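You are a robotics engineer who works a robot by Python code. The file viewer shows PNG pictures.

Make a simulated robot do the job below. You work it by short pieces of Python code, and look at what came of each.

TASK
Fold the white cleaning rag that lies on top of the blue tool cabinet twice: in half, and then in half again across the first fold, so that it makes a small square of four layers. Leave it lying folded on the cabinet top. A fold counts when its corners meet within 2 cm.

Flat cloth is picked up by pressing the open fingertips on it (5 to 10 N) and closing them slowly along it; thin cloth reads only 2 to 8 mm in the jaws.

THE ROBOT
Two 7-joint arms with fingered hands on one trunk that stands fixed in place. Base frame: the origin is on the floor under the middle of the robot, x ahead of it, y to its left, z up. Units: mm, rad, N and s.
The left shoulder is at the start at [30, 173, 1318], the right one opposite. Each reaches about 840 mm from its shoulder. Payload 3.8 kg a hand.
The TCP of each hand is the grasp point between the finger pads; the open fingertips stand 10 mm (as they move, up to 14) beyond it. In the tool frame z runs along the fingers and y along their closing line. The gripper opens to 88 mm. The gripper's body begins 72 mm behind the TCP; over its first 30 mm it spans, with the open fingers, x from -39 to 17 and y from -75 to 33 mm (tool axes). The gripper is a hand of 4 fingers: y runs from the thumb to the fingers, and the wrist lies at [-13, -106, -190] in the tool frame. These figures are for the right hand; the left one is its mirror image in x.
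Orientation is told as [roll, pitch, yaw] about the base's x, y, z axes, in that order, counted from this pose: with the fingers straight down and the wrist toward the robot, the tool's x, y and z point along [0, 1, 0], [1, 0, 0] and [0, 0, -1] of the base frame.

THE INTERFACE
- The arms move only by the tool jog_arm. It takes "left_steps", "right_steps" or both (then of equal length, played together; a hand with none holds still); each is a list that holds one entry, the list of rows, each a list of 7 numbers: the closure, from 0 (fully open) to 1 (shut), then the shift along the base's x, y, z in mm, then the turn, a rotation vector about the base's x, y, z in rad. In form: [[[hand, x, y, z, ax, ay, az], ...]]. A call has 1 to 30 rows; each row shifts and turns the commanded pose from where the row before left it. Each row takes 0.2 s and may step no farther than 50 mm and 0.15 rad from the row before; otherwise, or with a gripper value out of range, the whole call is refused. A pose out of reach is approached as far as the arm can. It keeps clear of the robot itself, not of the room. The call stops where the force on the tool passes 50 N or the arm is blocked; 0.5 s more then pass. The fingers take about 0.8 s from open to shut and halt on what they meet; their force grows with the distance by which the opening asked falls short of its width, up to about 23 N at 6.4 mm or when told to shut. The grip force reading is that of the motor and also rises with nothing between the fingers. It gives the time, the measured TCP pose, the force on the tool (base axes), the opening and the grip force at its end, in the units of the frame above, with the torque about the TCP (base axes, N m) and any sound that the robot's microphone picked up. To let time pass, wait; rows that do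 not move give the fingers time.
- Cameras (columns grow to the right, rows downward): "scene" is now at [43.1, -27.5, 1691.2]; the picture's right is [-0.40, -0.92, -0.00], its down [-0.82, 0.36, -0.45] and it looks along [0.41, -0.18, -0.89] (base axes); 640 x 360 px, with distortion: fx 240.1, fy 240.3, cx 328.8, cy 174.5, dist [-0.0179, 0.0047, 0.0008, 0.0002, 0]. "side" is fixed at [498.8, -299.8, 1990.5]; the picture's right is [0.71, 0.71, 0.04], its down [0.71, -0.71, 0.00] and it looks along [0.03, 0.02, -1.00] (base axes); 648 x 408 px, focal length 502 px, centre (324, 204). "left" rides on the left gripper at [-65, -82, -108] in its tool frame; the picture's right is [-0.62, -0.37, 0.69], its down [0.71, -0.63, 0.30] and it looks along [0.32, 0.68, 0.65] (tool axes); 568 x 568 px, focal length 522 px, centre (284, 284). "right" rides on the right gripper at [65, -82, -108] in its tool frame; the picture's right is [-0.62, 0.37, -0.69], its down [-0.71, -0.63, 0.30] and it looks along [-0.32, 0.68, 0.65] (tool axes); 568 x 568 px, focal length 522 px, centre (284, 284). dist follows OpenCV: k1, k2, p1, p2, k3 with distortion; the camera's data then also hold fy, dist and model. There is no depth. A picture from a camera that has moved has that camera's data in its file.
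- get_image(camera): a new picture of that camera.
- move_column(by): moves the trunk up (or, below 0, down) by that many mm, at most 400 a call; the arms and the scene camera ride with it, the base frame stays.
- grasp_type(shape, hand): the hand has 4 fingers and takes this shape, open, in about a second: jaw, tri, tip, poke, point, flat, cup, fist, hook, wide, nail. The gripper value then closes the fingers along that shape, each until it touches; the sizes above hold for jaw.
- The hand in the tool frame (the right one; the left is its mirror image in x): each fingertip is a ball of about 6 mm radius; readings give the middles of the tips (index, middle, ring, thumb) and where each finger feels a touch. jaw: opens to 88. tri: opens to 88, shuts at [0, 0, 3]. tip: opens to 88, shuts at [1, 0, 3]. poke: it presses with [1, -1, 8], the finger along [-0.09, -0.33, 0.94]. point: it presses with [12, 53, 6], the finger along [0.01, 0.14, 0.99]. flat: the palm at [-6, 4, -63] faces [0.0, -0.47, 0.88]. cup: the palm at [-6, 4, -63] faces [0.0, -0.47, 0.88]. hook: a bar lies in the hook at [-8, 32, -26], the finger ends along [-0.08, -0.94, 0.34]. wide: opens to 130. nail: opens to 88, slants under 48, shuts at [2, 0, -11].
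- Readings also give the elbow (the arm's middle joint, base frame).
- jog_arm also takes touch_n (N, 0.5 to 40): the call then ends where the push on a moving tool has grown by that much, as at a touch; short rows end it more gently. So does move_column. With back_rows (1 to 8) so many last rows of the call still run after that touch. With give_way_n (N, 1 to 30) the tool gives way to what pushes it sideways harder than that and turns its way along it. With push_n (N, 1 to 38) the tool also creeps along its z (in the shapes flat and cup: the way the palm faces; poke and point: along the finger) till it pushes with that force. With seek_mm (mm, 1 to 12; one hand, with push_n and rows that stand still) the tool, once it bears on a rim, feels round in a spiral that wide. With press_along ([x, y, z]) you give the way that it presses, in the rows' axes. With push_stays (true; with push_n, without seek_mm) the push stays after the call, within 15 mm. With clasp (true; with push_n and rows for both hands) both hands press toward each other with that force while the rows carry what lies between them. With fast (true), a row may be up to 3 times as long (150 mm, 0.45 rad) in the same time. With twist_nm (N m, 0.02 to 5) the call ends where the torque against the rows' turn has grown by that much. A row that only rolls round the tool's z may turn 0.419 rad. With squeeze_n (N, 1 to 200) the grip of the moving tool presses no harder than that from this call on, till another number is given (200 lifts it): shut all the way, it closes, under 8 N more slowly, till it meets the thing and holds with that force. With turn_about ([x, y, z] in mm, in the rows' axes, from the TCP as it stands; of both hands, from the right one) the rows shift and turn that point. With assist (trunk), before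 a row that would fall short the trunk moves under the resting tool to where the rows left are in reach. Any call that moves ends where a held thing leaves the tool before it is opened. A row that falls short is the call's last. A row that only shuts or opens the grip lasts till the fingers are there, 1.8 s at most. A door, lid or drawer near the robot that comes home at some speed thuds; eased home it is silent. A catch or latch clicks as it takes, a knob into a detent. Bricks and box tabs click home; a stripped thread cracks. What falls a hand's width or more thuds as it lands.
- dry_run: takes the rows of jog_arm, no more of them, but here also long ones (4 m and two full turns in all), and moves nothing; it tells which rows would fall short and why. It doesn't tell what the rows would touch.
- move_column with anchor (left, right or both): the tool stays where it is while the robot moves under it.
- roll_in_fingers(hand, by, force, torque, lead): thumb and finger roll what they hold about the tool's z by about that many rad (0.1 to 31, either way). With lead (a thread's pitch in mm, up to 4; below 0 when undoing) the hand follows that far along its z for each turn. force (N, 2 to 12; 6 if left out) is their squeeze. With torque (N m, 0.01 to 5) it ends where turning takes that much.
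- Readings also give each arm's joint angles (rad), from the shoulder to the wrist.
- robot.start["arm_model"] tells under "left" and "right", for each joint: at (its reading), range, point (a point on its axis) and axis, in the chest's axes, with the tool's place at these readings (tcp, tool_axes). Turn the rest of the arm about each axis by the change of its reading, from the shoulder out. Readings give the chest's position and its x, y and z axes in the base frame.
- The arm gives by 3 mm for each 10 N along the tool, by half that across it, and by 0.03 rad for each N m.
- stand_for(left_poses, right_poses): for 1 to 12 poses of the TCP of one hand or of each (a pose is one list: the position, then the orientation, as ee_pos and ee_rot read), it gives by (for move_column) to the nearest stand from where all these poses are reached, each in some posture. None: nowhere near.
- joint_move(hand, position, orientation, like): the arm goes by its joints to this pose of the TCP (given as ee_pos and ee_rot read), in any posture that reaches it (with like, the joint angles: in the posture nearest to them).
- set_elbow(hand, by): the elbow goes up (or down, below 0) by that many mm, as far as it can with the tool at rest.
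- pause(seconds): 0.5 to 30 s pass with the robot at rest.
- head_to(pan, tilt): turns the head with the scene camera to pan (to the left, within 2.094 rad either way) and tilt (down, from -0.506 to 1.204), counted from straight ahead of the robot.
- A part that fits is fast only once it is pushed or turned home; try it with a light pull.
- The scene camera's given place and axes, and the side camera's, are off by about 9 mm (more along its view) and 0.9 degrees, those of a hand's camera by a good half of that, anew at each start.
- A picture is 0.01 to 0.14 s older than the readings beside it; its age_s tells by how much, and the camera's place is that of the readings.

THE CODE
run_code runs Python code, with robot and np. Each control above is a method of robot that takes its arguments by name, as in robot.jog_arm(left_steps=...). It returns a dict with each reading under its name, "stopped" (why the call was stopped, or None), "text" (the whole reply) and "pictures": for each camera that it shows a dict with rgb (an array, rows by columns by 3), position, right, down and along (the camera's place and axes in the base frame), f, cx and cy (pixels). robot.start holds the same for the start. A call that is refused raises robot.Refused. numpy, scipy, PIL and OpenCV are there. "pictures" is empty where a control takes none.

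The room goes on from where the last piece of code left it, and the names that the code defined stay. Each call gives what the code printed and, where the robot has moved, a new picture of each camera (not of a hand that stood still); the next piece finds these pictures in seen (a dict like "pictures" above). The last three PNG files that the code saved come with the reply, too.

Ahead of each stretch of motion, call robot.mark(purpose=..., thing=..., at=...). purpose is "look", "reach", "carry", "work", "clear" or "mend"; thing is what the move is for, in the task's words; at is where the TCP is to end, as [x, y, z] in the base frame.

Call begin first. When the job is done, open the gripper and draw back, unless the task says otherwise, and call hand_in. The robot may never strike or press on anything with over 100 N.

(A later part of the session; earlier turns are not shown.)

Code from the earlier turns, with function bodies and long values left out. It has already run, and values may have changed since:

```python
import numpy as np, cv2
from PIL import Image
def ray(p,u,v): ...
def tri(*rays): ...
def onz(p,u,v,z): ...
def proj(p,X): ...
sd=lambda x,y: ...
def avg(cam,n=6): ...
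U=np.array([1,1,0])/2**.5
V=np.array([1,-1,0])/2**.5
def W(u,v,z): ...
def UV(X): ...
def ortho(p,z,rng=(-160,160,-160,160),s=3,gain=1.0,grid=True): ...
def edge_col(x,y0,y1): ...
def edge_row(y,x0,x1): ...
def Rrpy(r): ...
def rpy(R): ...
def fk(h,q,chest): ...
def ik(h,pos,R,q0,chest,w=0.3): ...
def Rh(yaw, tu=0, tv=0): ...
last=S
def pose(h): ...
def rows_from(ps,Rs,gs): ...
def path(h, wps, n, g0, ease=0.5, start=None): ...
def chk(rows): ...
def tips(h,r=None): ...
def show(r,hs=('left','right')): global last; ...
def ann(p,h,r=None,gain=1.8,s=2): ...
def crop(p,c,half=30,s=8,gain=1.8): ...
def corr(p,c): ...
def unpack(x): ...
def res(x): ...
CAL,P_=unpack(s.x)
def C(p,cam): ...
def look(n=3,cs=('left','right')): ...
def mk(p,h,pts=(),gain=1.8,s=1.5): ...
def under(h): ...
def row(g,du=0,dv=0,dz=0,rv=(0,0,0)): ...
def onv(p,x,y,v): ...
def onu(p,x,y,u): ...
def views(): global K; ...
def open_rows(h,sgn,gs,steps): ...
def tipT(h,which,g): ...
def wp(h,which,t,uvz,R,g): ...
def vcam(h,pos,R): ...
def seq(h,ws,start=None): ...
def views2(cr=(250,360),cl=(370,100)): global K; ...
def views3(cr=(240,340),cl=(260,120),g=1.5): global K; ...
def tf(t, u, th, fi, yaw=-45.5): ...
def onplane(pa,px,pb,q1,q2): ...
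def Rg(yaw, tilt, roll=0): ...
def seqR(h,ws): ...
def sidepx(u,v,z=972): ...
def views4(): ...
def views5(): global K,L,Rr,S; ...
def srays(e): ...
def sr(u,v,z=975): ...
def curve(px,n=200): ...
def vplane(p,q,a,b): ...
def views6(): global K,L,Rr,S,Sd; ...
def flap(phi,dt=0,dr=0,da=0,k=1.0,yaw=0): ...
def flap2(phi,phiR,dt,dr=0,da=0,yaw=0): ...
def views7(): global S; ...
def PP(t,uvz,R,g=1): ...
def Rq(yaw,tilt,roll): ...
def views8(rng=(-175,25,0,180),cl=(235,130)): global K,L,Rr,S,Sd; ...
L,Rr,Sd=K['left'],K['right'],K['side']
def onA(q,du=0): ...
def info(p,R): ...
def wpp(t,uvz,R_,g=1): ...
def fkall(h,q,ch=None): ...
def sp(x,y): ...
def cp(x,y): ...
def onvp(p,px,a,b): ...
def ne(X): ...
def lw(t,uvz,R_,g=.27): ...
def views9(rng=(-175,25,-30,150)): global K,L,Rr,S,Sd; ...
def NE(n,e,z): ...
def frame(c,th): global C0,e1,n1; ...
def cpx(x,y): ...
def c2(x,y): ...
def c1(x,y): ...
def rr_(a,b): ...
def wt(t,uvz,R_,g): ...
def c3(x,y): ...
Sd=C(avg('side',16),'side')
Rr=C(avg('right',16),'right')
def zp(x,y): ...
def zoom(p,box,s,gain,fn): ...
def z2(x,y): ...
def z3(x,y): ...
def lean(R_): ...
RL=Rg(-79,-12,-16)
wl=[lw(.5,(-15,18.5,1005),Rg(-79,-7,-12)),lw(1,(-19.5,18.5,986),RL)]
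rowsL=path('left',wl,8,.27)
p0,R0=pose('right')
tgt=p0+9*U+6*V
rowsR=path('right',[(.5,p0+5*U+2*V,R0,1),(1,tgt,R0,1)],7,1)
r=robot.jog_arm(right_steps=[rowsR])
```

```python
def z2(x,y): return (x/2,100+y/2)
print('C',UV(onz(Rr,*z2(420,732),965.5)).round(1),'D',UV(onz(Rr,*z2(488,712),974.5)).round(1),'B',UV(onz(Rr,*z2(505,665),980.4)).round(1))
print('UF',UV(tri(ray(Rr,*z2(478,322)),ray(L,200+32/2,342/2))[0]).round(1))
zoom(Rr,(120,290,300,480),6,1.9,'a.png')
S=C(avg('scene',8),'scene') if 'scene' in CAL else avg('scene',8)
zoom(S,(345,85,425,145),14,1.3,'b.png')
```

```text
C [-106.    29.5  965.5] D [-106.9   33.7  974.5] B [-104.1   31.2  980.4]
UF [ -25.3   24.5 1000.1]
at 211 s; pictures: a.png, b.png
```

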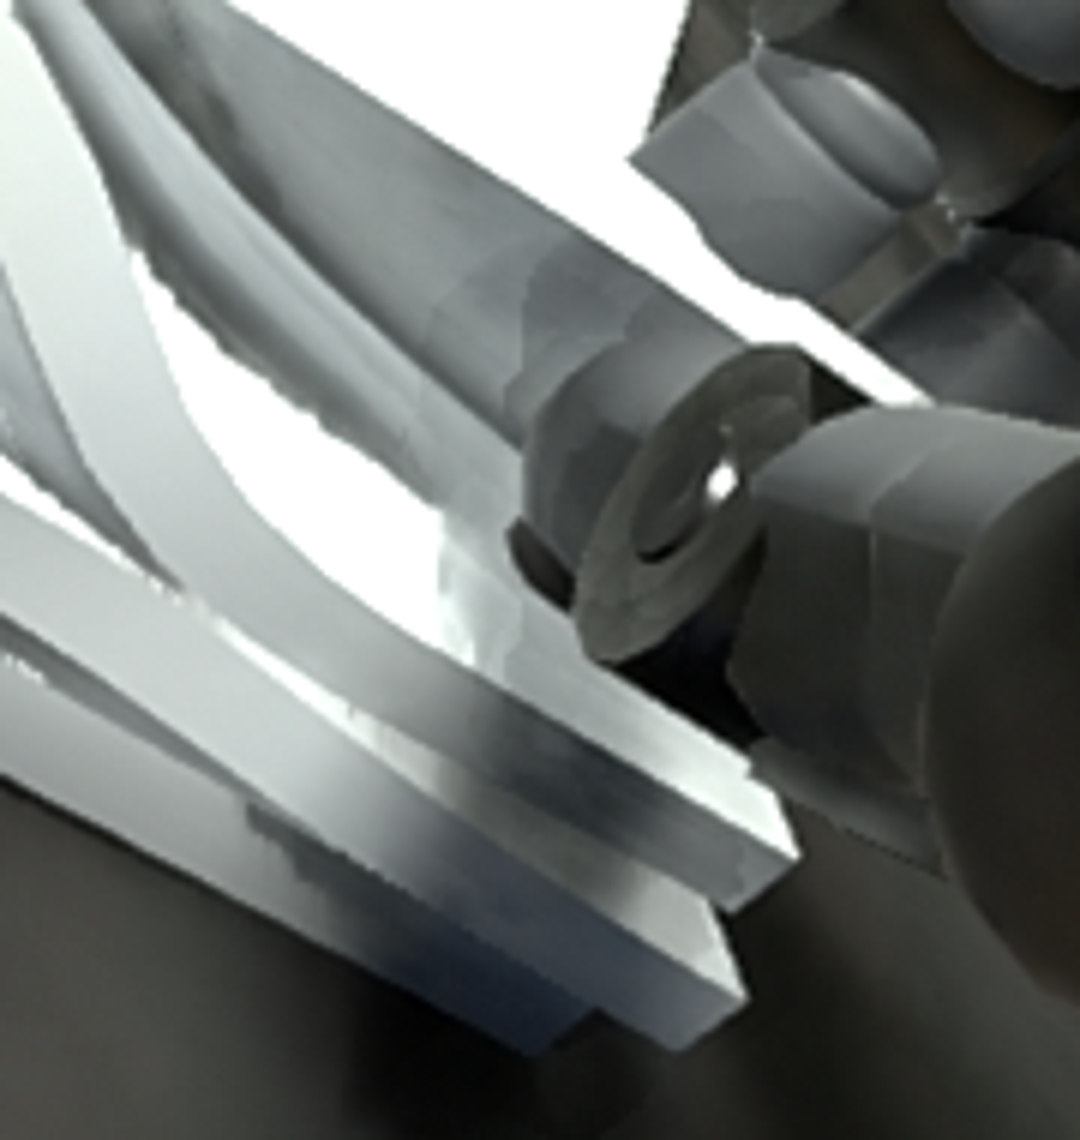

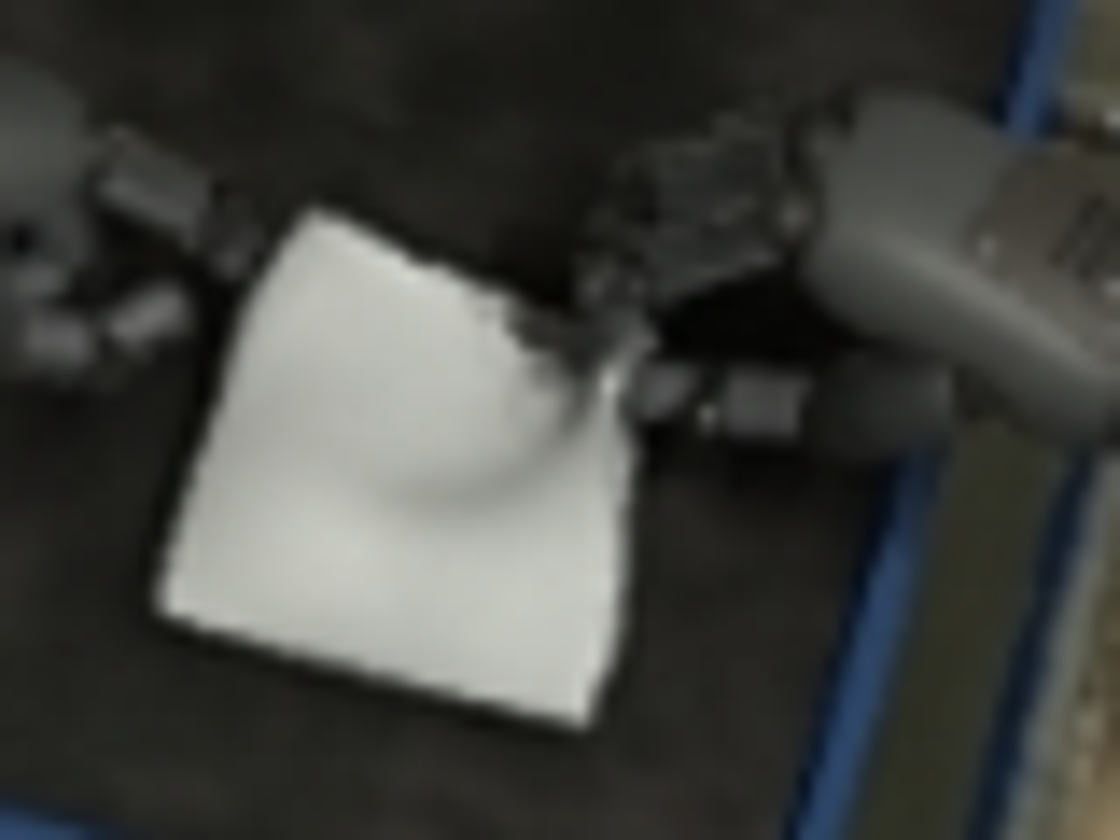

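```python
p0,R0=pose('right')
tgt=p0-4*U+6*V+np.array([0,0,3])
rowsR=path('right',[(.4,p0-1*U+1.5*V+np.array([0,0,2.5]),R0,1),(1,tgt,R0,1)],6,1)
robot.mark(purpose='mend',thing='top layer corner of the white cleaning rag',at=[float(x) for x in tgt])
r=robot.jog_arm(right_steps=[rowsR])
show(r)
views9((-140,30,-90,60))
zoom(Rr,(0,100,400,568),2,1.4,'a.png')
zoom(L,(200,0,568,400),2,1.2,'b.png')
```

```text
t 212.4 stopped None
left uvz [ 17.2 -17.7 957.7] rot [-16.3 -11.8 -78.7] F [0.5, -0.4, 3.7] w 0.0 gf 0.1 q [-0.347, 1.604, 0.374, 0.728, 0.246, 0.719, -1.155] elb [ 140. -378. 1215.]
   tips [[-20.4, 18.3, 971.8], [43.2, -18.4, 999.2], [56.7, -12.9, 1000.3], [-1.3, -5.2, 987.8]]
right uvz [-106.3   17.5  997.2] rot [  0.  -39.7  33.2] F [0.2, 0.2, -0.4] w 9.0 gf 8.2 q [1.644, 1.03, 0.93, 1.745, 0.674, 0.677, -2.403] elb [-449. -201. 1256.]
   tips [[-98.0, 14.2, 1001.3], [-100.2, 27.6, 1000.1], [-107.3, 41.0, 1000.6], [-109.3, 16.3, 993.1]]
at 212 s; pictures: scene, right, left, side, c.png, a.png, b.png
```

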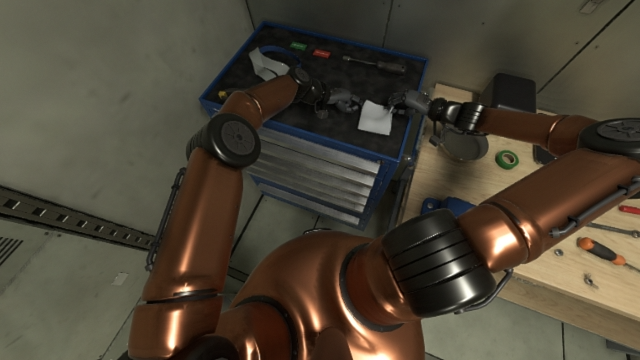

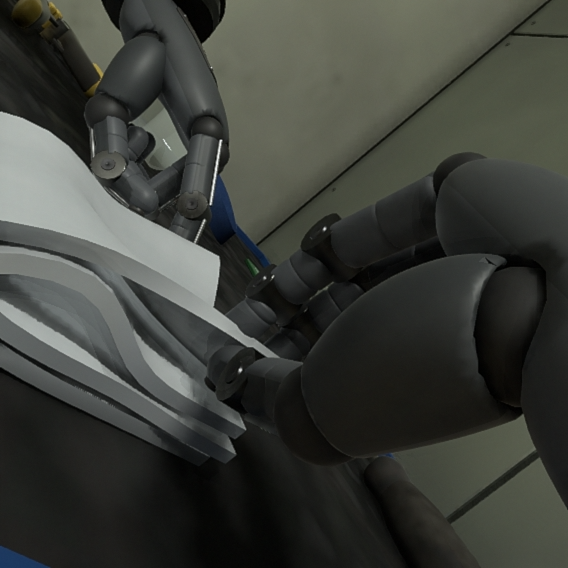

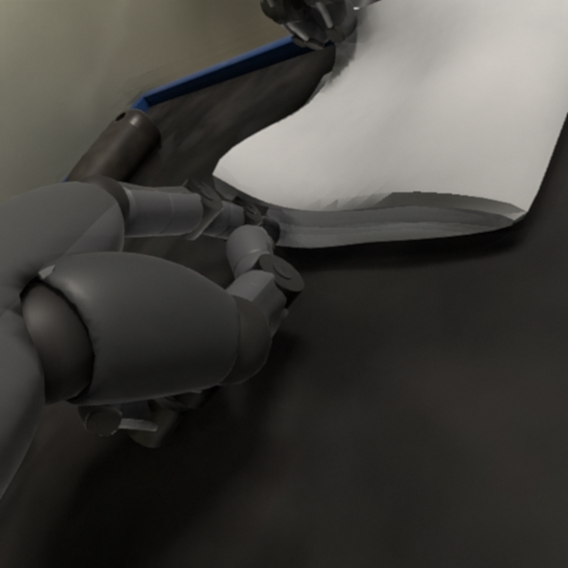

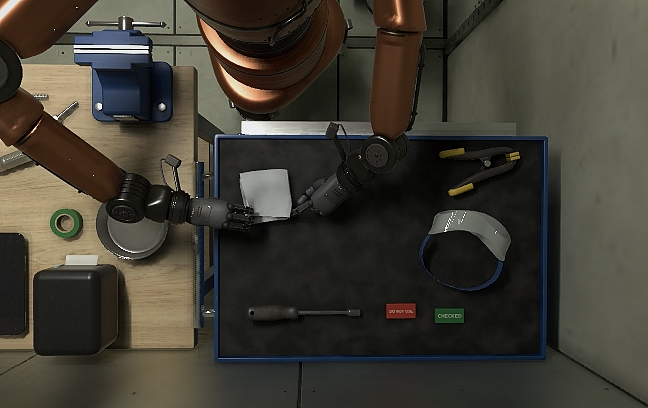

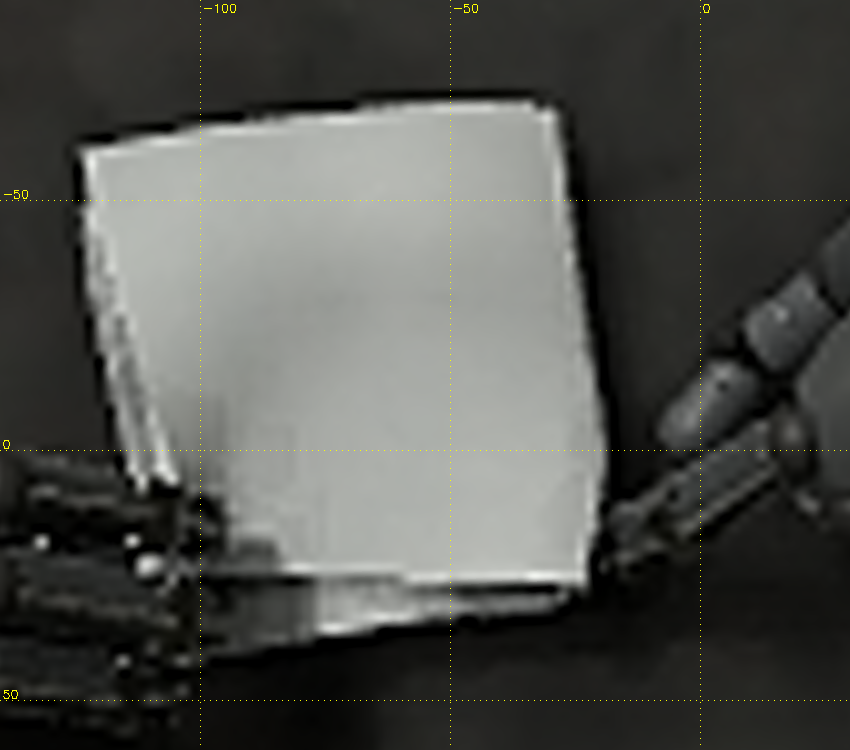

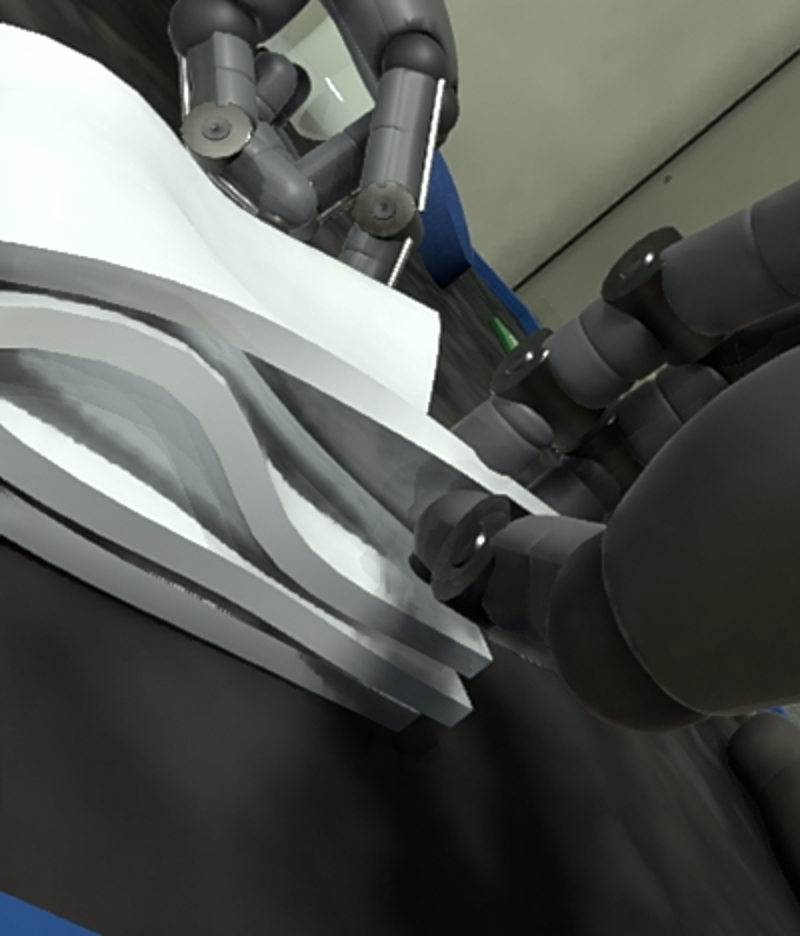

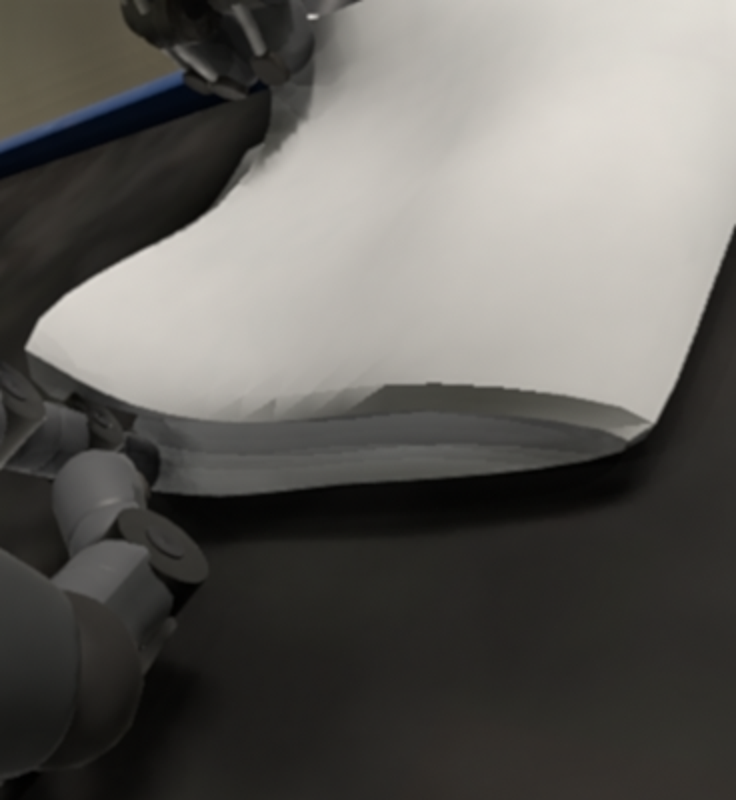

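```python
print('C',UV(onz(Rr,*z2(400,732),965.5)).round(1),'D',UV(onz(Rr,*z2(472,710),974.5)).round(1),'B',UV(onz(Rr,*z2(492,657),980.4)).round(1))
print('UF',UV(tri(ray(Rr,*z2(438,313)),ray(L,200+25/2,350/2))[0]).round(1))
zoom(L,(270,0,400,130),8,1.6,'b.png')
Image.fromarray(ortho(Sd,990,rng=(-140,-10,-80,55),s=7,gain=1.5)).save('c.png')
S=C(avg('scene',8),'scene') if 'scene' in CAL else avg('scene',8)
zoom(S,(345,85,425,145),14,1.3,'a.png')
```

```text
C [-105.8   38.5  965.5] D [-104.7   44.9  974.5] B [-98.4  44.6 980.4]
UF [-24.7  26.5 999. ]
at 212 s; pictures: b.png, c.png, a.png
```

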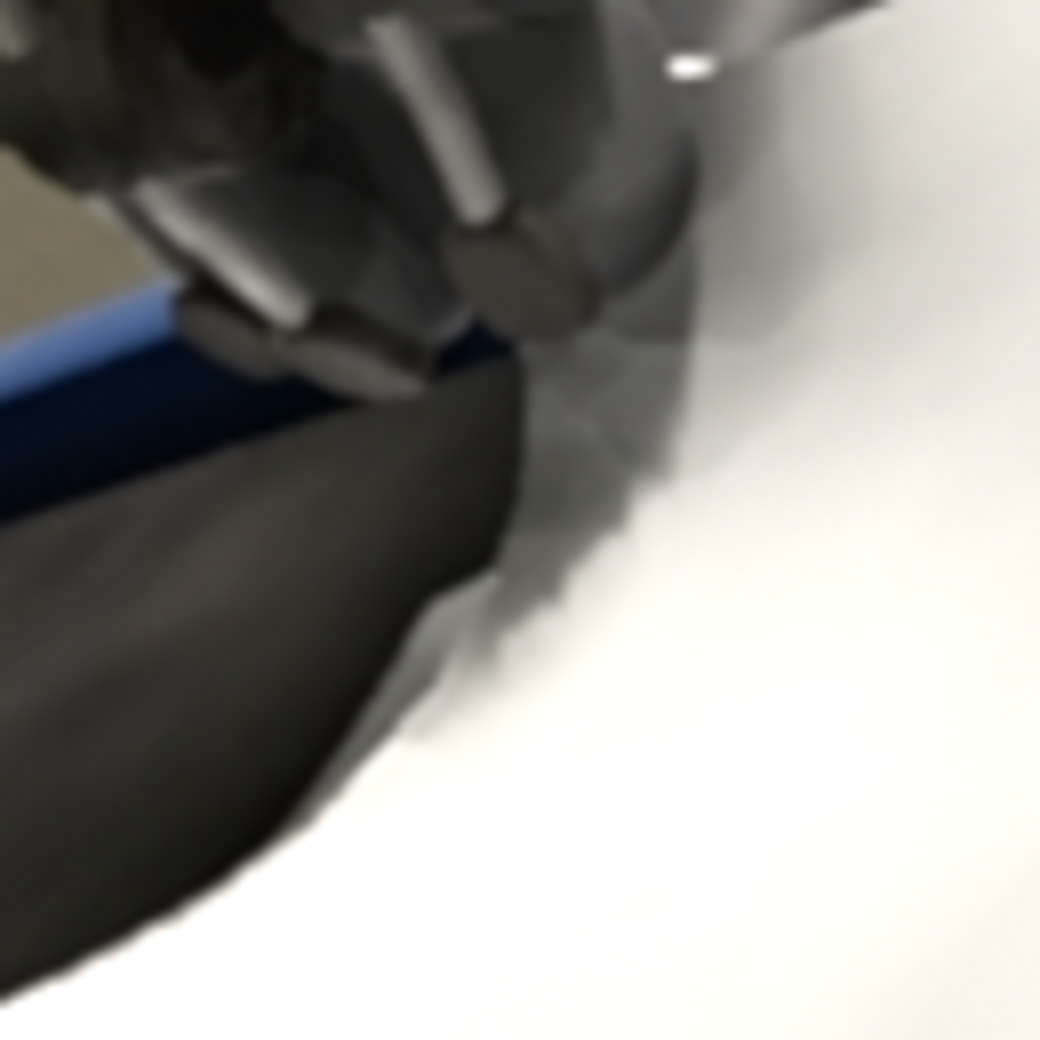

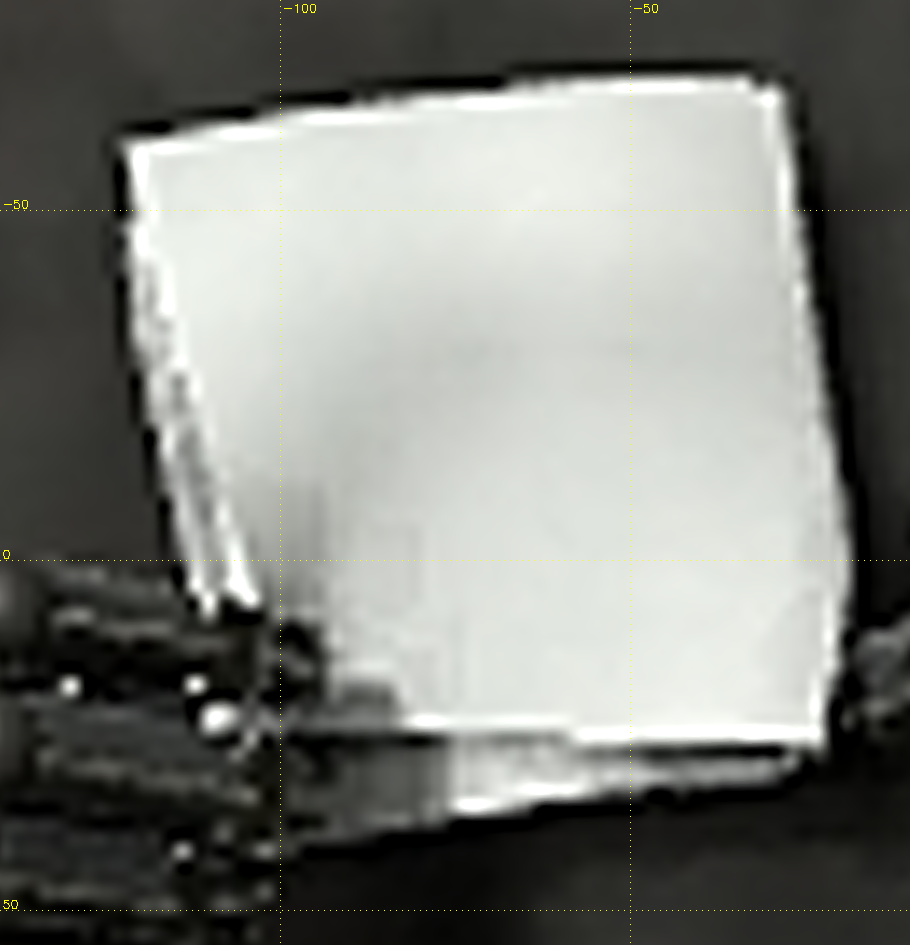

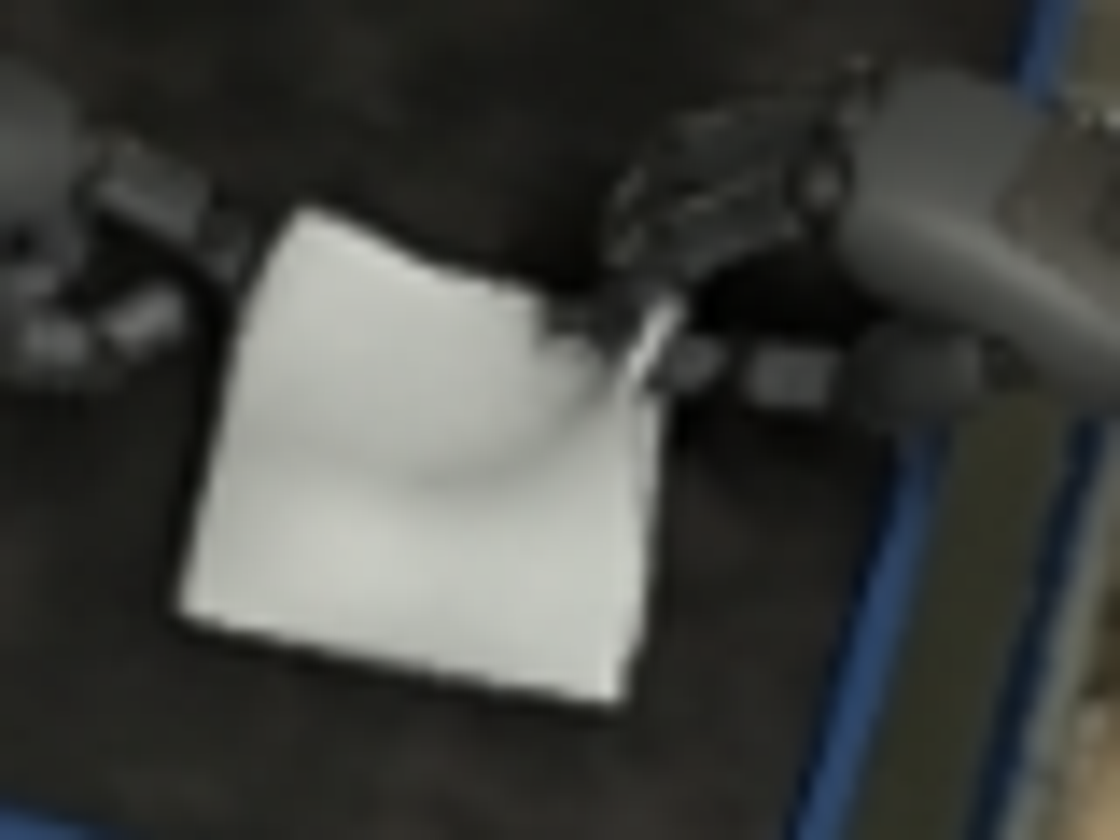

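```python
X=tri(ray(Rr,*z2(492,657)),ray(L,323.5,75.25)); print('B',UV(X[0]).round(1),X[1])
print('C bottom',[UV(onz(Rr,*z2(*p),965.5)).round(1).tolist() for p in [(400,732),(300,690),(150,615),(0,535)]])
a,b=(-123.5,-45),(-106,43)
for nm,pts in (('Ctop',[(420,713),(300,660),(150,580),(0,490)]),('Dtop',[(472,710),(400,665),(300,600),(150,520),(0,420)]),('Btop',[(492,657),(400,605),(320,555),(270,480),(230,390),(150,320),(0,295)]),('Atop',[(450,432),(300,335),(150,275),(0,240)])):
    print(nm,[onvp(Rr,z2(*p),a,b).round(1).tolist() for p in pts])
print('A mid hem',[UV(onz(Sd,*proj(Sd,W(u,v,990)),z)).round(1).tolist() for u,v,z in [(-95,24.5,992),(-60,25,986)]])
print(last['right_fingertips'])
```

```text
B [-102.7   40.4  981. ] [1.2, 1.2]
C bottom [[-105.8, 38.5, 965.5], [-111.6, 17.1, 965.5], [-116.4, -7.9, 965.5], [-119.3, -27.7, 965.5]]
Ctop [[-107.2, 36.8, 970.5], [-111.9, 13.2, 969.2], [-116.9, -11.6, 969.4], [-120.9, -31.7, 970.6]]
Dtop [[-105.8, 43.9, 975.0], [-109.4, 26.1, 975.6], [-113.5, 5.1, 976.6], [-118.1, -17.7, 975.9], [-121.9, -37.2, 977.2]]
Btop [[-107.2, 37.1, 984.0], [-111.2, 16.9, 983.2], [-114.2, 1.6, 983.1], [-116.9, -11.6, 987.6], [-119.2, -23.6, 993.4], [-121.5, -35.0, 994.4], [-123.7, -45.9, 987.9]]
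Atop [[-114.6, -0.4, 1005.3], [-119.2, -23.2, 1002.7], [-122.2, -38.3, 997.9], [-124.4, -49.4, 992.1]]
A mid hem [[-94.8, 24.4, 992.0], [-60.3, 25.1, 986.0]]
[[4.9, 8.3, 1.6], [-8.7, 8.0, 2.9], [-23.3, 5.1, -0.2], [0.5, -5.1, 1.1]]
at 212 s; pictures: none, as the robot has not moved
```

```python
p0,R0=pose('right')
tgt=p0+8*U+6*V+np.array([0,0,8])
rowsR=path('right',[(.4,p0+2*U-0*V+np.array([0,0,6]),R0,1),(1,tgt,R0,1)],7,1)
robot.mark(purpose='mend',thing='top layer corner of the white cleaning rag',at=[float(x) for x in tgt])
r=robot.jog_arm(right_steps=[rowsR])
show(r)
views9((-140,30,-90,60))
zoom(Rr,(0,100,400,568),2,1.4,'a.png')
zoom(L,(200,0,568,400),2,1.2,'b.png')
```

```text
t 214.1 stopped None
left uvz [ 16.8 -17.7 957.8] rot [-16.3 -11.9 -78.7] F [-0.7, 0.6, 4.3] w 80.3 gf 0.0 q [-0.347, 1.604, 0.375, 0.728, 0.248, 0.719, -1.155] elb [ 135. -376. 1218.]
   tips [[-19.5, 18.4, 971.4], [42.9, -18.3, 999.3], [56.4, -12.9, 1000.4], [-1.7, -5.2, 987.9]]
right uvz [ -98.3   23.3 1005.4] rot [  0.  -39.8  33.2] F [-0.7, 0.0, 0.1] w 9.0 gf 7.3 q [1.621, 1.019, 0.939, 1.737, 0.681, 0.667, -2.384] elb [-446. -197. 1261.]
   tips [[-90.0, 20.1, 1009.5], [-92.2, 33.5, 1008.3], [-99.4, 46.9, 1008.8], [-101.3, 22.2, 1001.3]]
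at 214 s; pictures: scene, right, side, c.png, a.png, b.png
```

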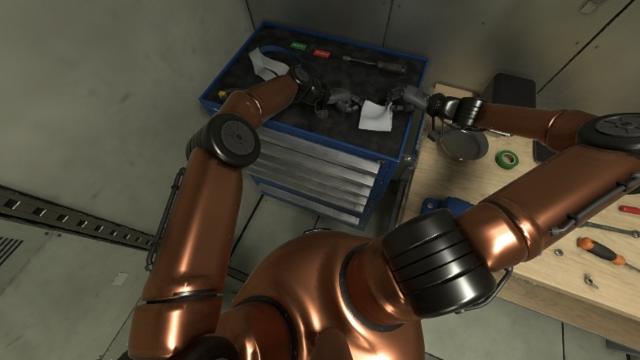

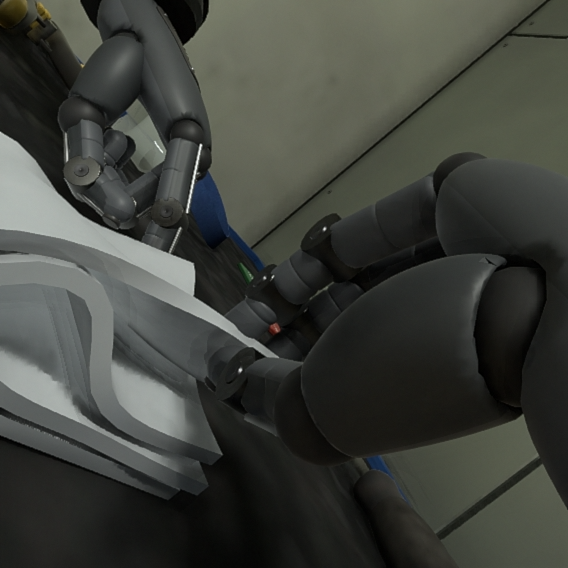

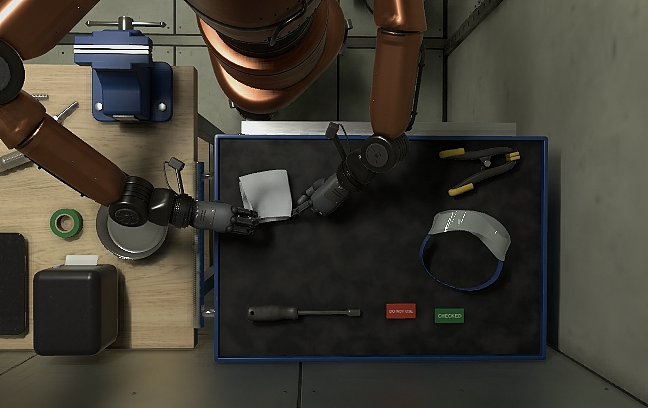

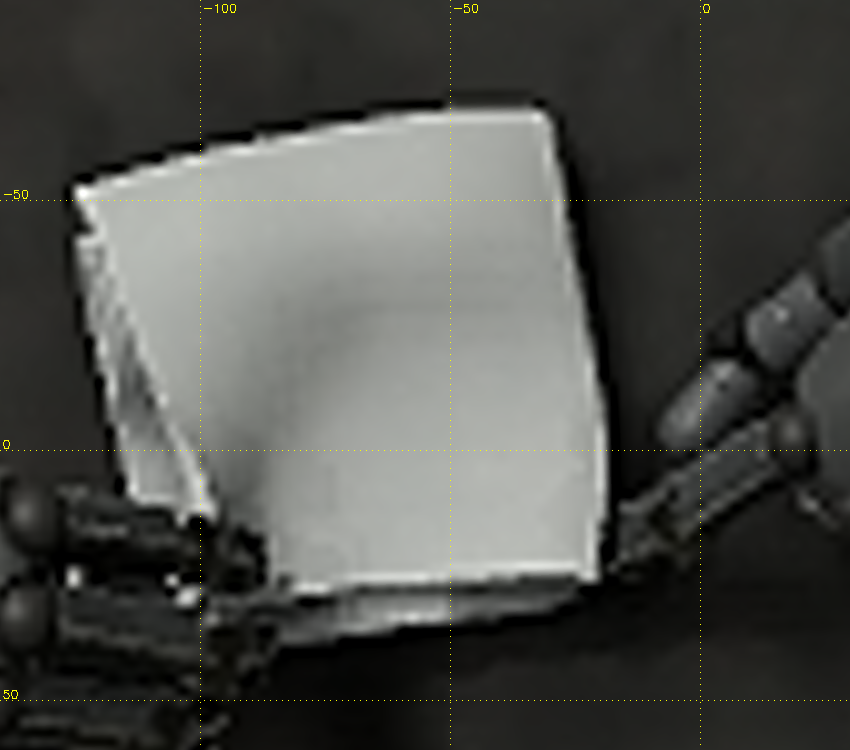

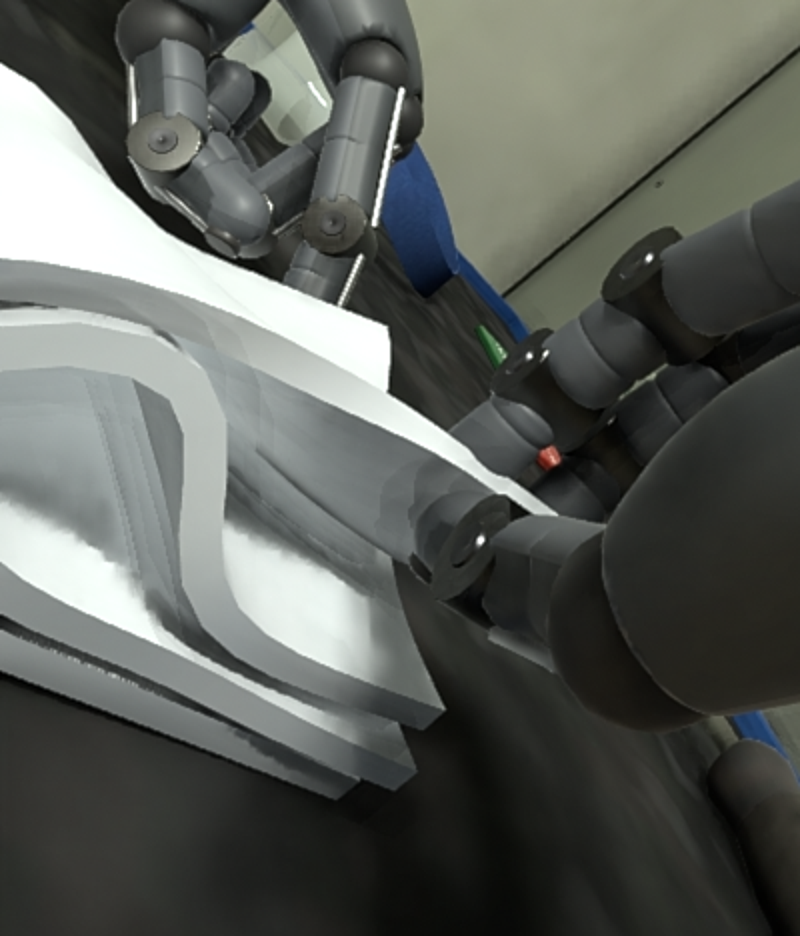

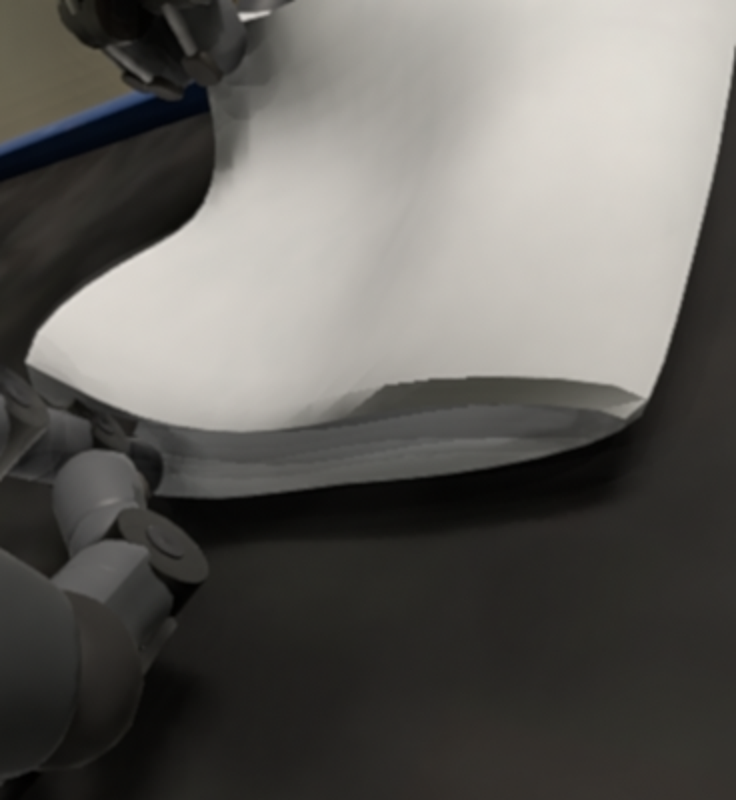

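```python
print('C',UV(onz(Rr,*z2(338,799),965.5)).round(1),'D',UV(onz(Rr,*z2(416,770),975)).round(1),'B',UV(onz(Rr,*z2(445,710),981)).round(1))
print('C bottom',[UV(onz(Rr,*z2(*p),965.5)).round(1).tolist() for p in [(338,799),(200,750),(100,712),(0,672)]])
a,b=(-121.5,-45),(-103.5,41)
for nm,pts in (('Btop',[(445,710),(350,680),(260,640),(225,580),(225,430),(200,365),(120,330),(0,322)]),('Bunder',[(425,728),(300,690),(210,630),(180,570),(182,430),(150,385),(80,367),(0,372)]),('Dtop',[(416,770),(300,715),(150,635),(0,562)])):
    print(nm,[onvp(Rr,z2(*p),a,b).round(1).tolist() for p in pts])
print('UF',UV(tri(ray(Rr,*z2(388,327)),ray(L,200+26/2,362/2))[0]).round(1))
print('lower crease',[UV(onz(L,200+p[0]/2,p[1]/2,967)).round(1).tolist() for p in [(160,495),(230,497),(330,487),(450,475),(550,452),(620,425)]])
```

```text
C [-105.6   37.3  965.5] D [-104.6   42.8  975. ] B [-97.2  44.1 981. ]
C bottom [[-105.6, 37.3, 965.5], [-111.6, 12.3, 965.5], [-114.7, -2.2, 965.5], [-117.2, -14.6, 965.5]]
Btop [[-104.1, 37.9, 984.5], [-107.6, 21.2, 981.9], [-110.8, 6.1, 981.1], [-112.9, -4.0, 985.8], [-116.0, -18.6, 1000.2], [-117.5, -25.7, 1004.2], [-119.1, -33.3, 1002.4], [-120.6, -40.7, 996.9]]
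Bunder [[-104.1, 38.3, 980.6], [-108.5, 16.9, 977.4], [-112.1, 0.1, 979.4], [-113.9, -8.9, 984.2], [-116.6, -21.6, 997.7], [-117.8, -27.4, 999.7], [-119.0, -33.2, 997.4], [-119.9, -37.5, 992.9]]
Dtop [[-102.8, 44.6, 973.9], [-107.8, 20.4, 974.2], [-113.1, -4.7, 975.5], [-117.0, -23.4, 975.8]]
UF [-21.8  23.4 999. ]
lower crease [[-19.8, 14.1, 967.0], [-20.4, -3.0, 967.0], [-23.6, -22.3, 967.0], [-26.8, -41.7, 967.0], [-31.2, -54.6, 967.0], [-35.8, -62.0, 967.0]]
at 214 s; pictures: none, as the robot has not moved
```

```python
p0,R0=pose('right')
rowsR=[row(1,-.2,-1,-3),row(1,-.3,-1.2,-4),row(1,-.2,-.6,-3)]+[row(1,0,0,-1.5)]*7
robot.mark(purpose='mend',thing='top layer corner of the white cleaning rag',at=[float(x) for x in p0-.7*U-2.8*V+np.array([0,0,-16])])
r=robot.jog_arm(right_steps=[rowsR],touch_n=1.5)
show(r)
views9((-140,30,-90,60))
zoom(Rr,(0,100,400,568),2,1.4,'a.png')
zoom(L,(200,0,568,400),2,1.2,'b.png')
```

```text
t 217.0 stopped stopped in row 10 (right hand): the force on the tool changed by as much as was asked; the commanded pose now lies on the row's line, as far along as the tool got
left uvz [ 17.5 -17.7 958. ] rot [-16.3 -11.9 -78.7] F [-0.1, 0.9, 3.7] w 0.0 gf 0.0 q [-0.347, 1.604, 0.374, 0.726, 0.246, 0.721, -1.155] elb [ 137. -377. 1216.]
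   tips [[-20.7, 18.5, 971.8], [43.5, -18.4, 999.5], [57.0, -13.0, 1000.6], [-1.0, -5.3, 988.1]]
right uvz [-100.6   20.9  989.7] rot [  0.  -39.8  33.2] F [0.2, 0.4, 0.5] w 9.0 gf 8.1 q [1.621, 1.059, 0.925, 1.723, 0.665, 0.663, -2.405] elb [-447. -195. 1246.]
   tips [[-92.4, 17.6, 993.8], [-94.6, 31.0, 992.6], [-101.7, 44.4, 993.1], [-104.1, 19.7, 987.0]]
at 217 s; pictures: scene, right, side, c.png, a.png, b.png
```

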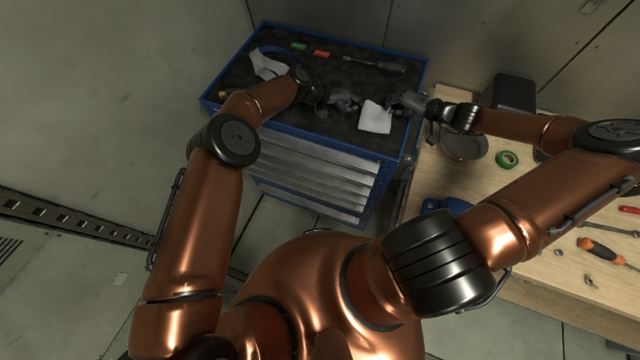

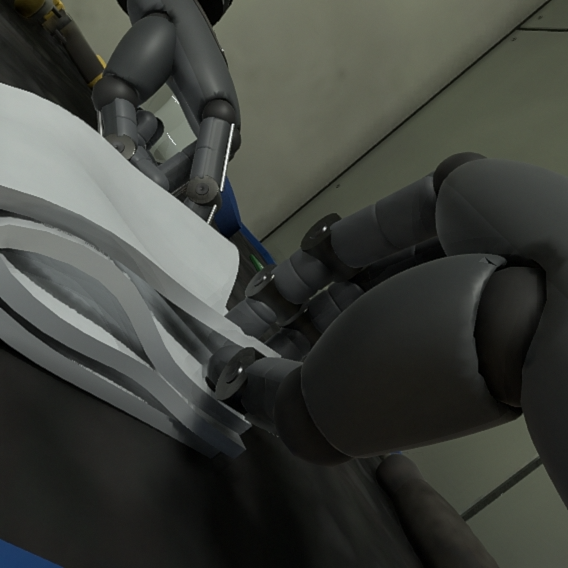

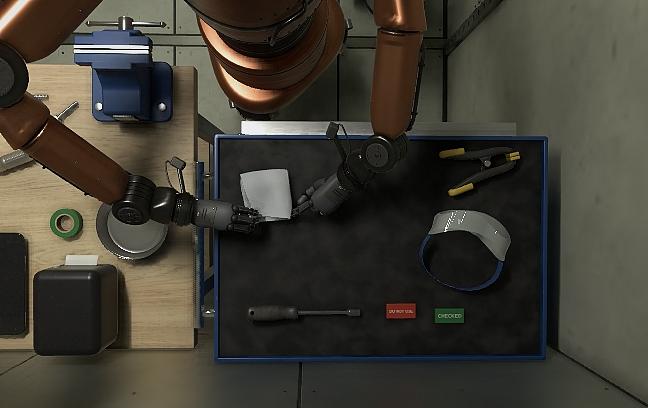

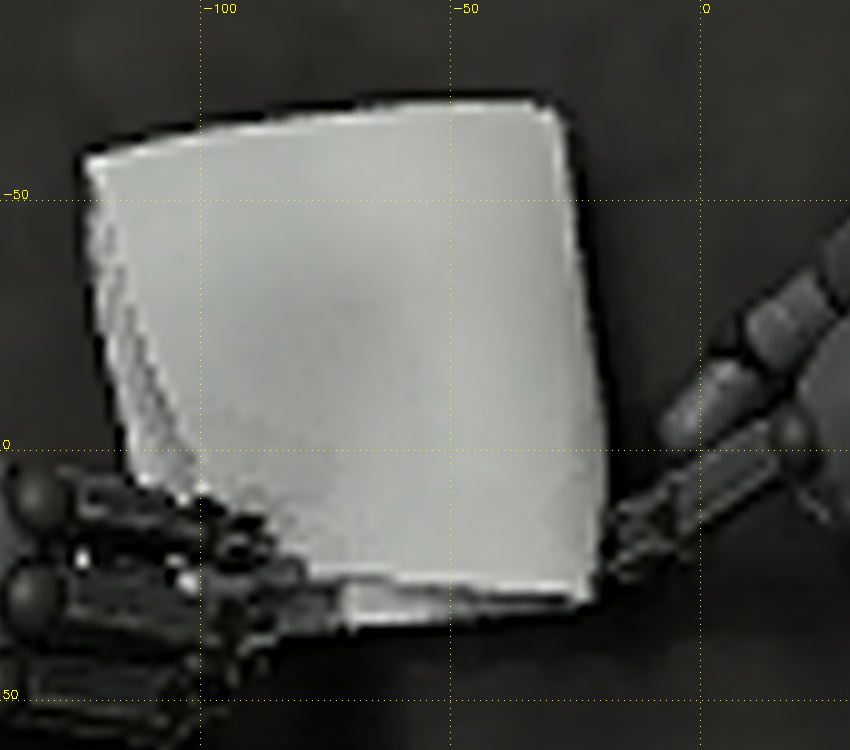

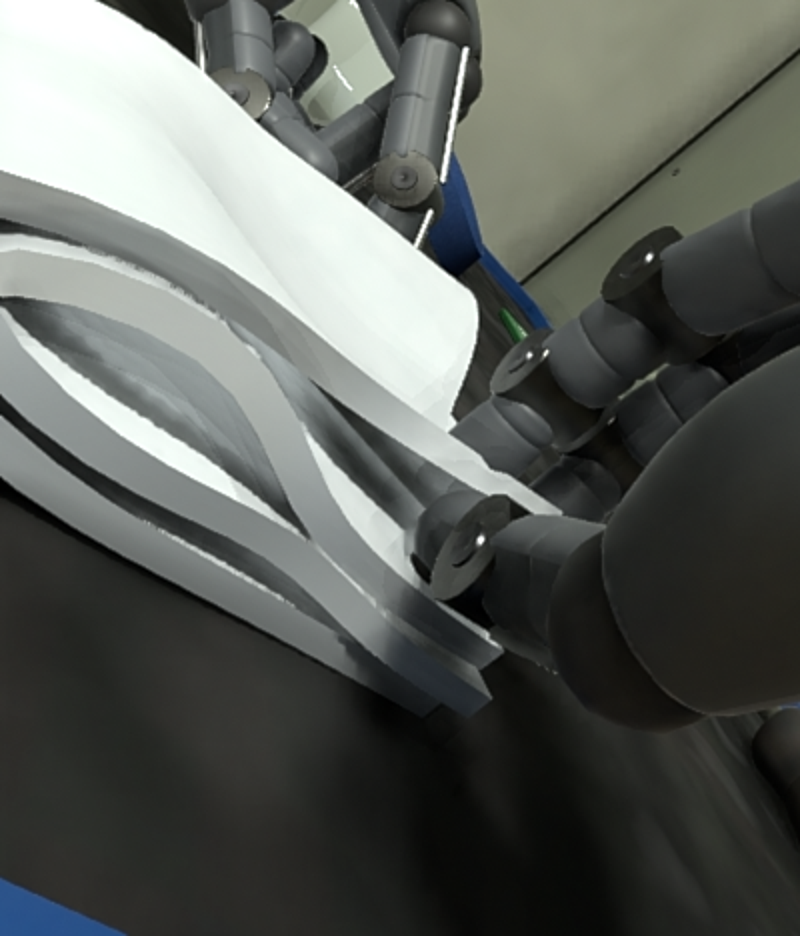

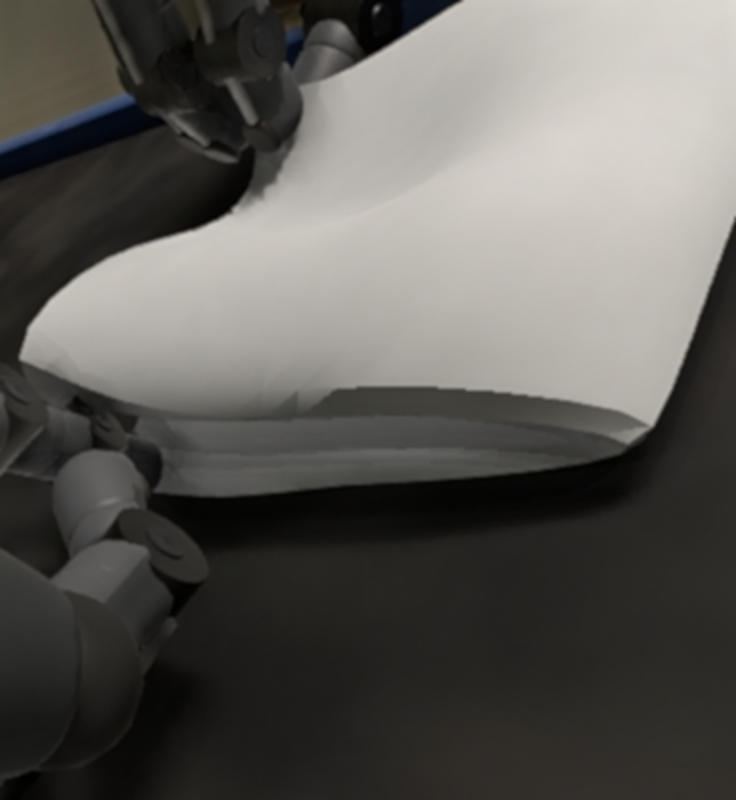

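```python
it=np.array([-11.7,52.3,-0.7])
wl=[lw(.3,(-13,17.5,988),RL),lw(.6,(-12,17,1010),RL),lw(1,(-35,17,1014),RL)]
rowsL=path('left',wl,10,.27); print(chk(rowsL))
robot.mark(purpose='reach',thing='upper crease of the white cleaning rag',at=[float(x) for x in wl[-1][1]])
r=robot.jog_arm(left_steps=[rowsL])
show(r)
views9((-140,30,-90,60))
zoom(Rr,(0,100,400,568),2,1.4,'a.png')
zoom(L,(200,0,568,400),2,1.2,'b.png')
```

```text
(np.float64(11.3), np.float64(0.002))
t 219.3 stopped None
left uvz [   3.5  -18.2 1000. ] rot [-15.6 -12.  -79.1] F [-0.3, -0.1, -0.2] w 80.3 gf 0.0 q [-0.375, 1.499, 0.374, 0.833, 0.244, 0.693, -1.105] elb [ 138. -381. 1251.]
   tips [[-34.1, 16.9, 1013.8], [29.2, -19.0, 1041.7], [42.6, -13.5, 1042.9], [-15.4, -6.0, 1030.0]]
right uvz [-100.6   21.1  989.5] rot [  0.  -39.8  33.2] F [0.4, -0.3, 1.0] w 9.0 gf 7.9 q [1.621, 1.059, 0.925, 1.723, 0.665, 0.665, -2.405] elb [-447. -195. 1246.]
   tips [[-92.4, 17.9, 993.6], [-94.6, 31.3, 992.4], [-101.7, 44.7, 992.9], [-104.1, 20.0, 986.8]]
at 219 s; pictures: scene, left, side, c.png, a.png, b.png
```

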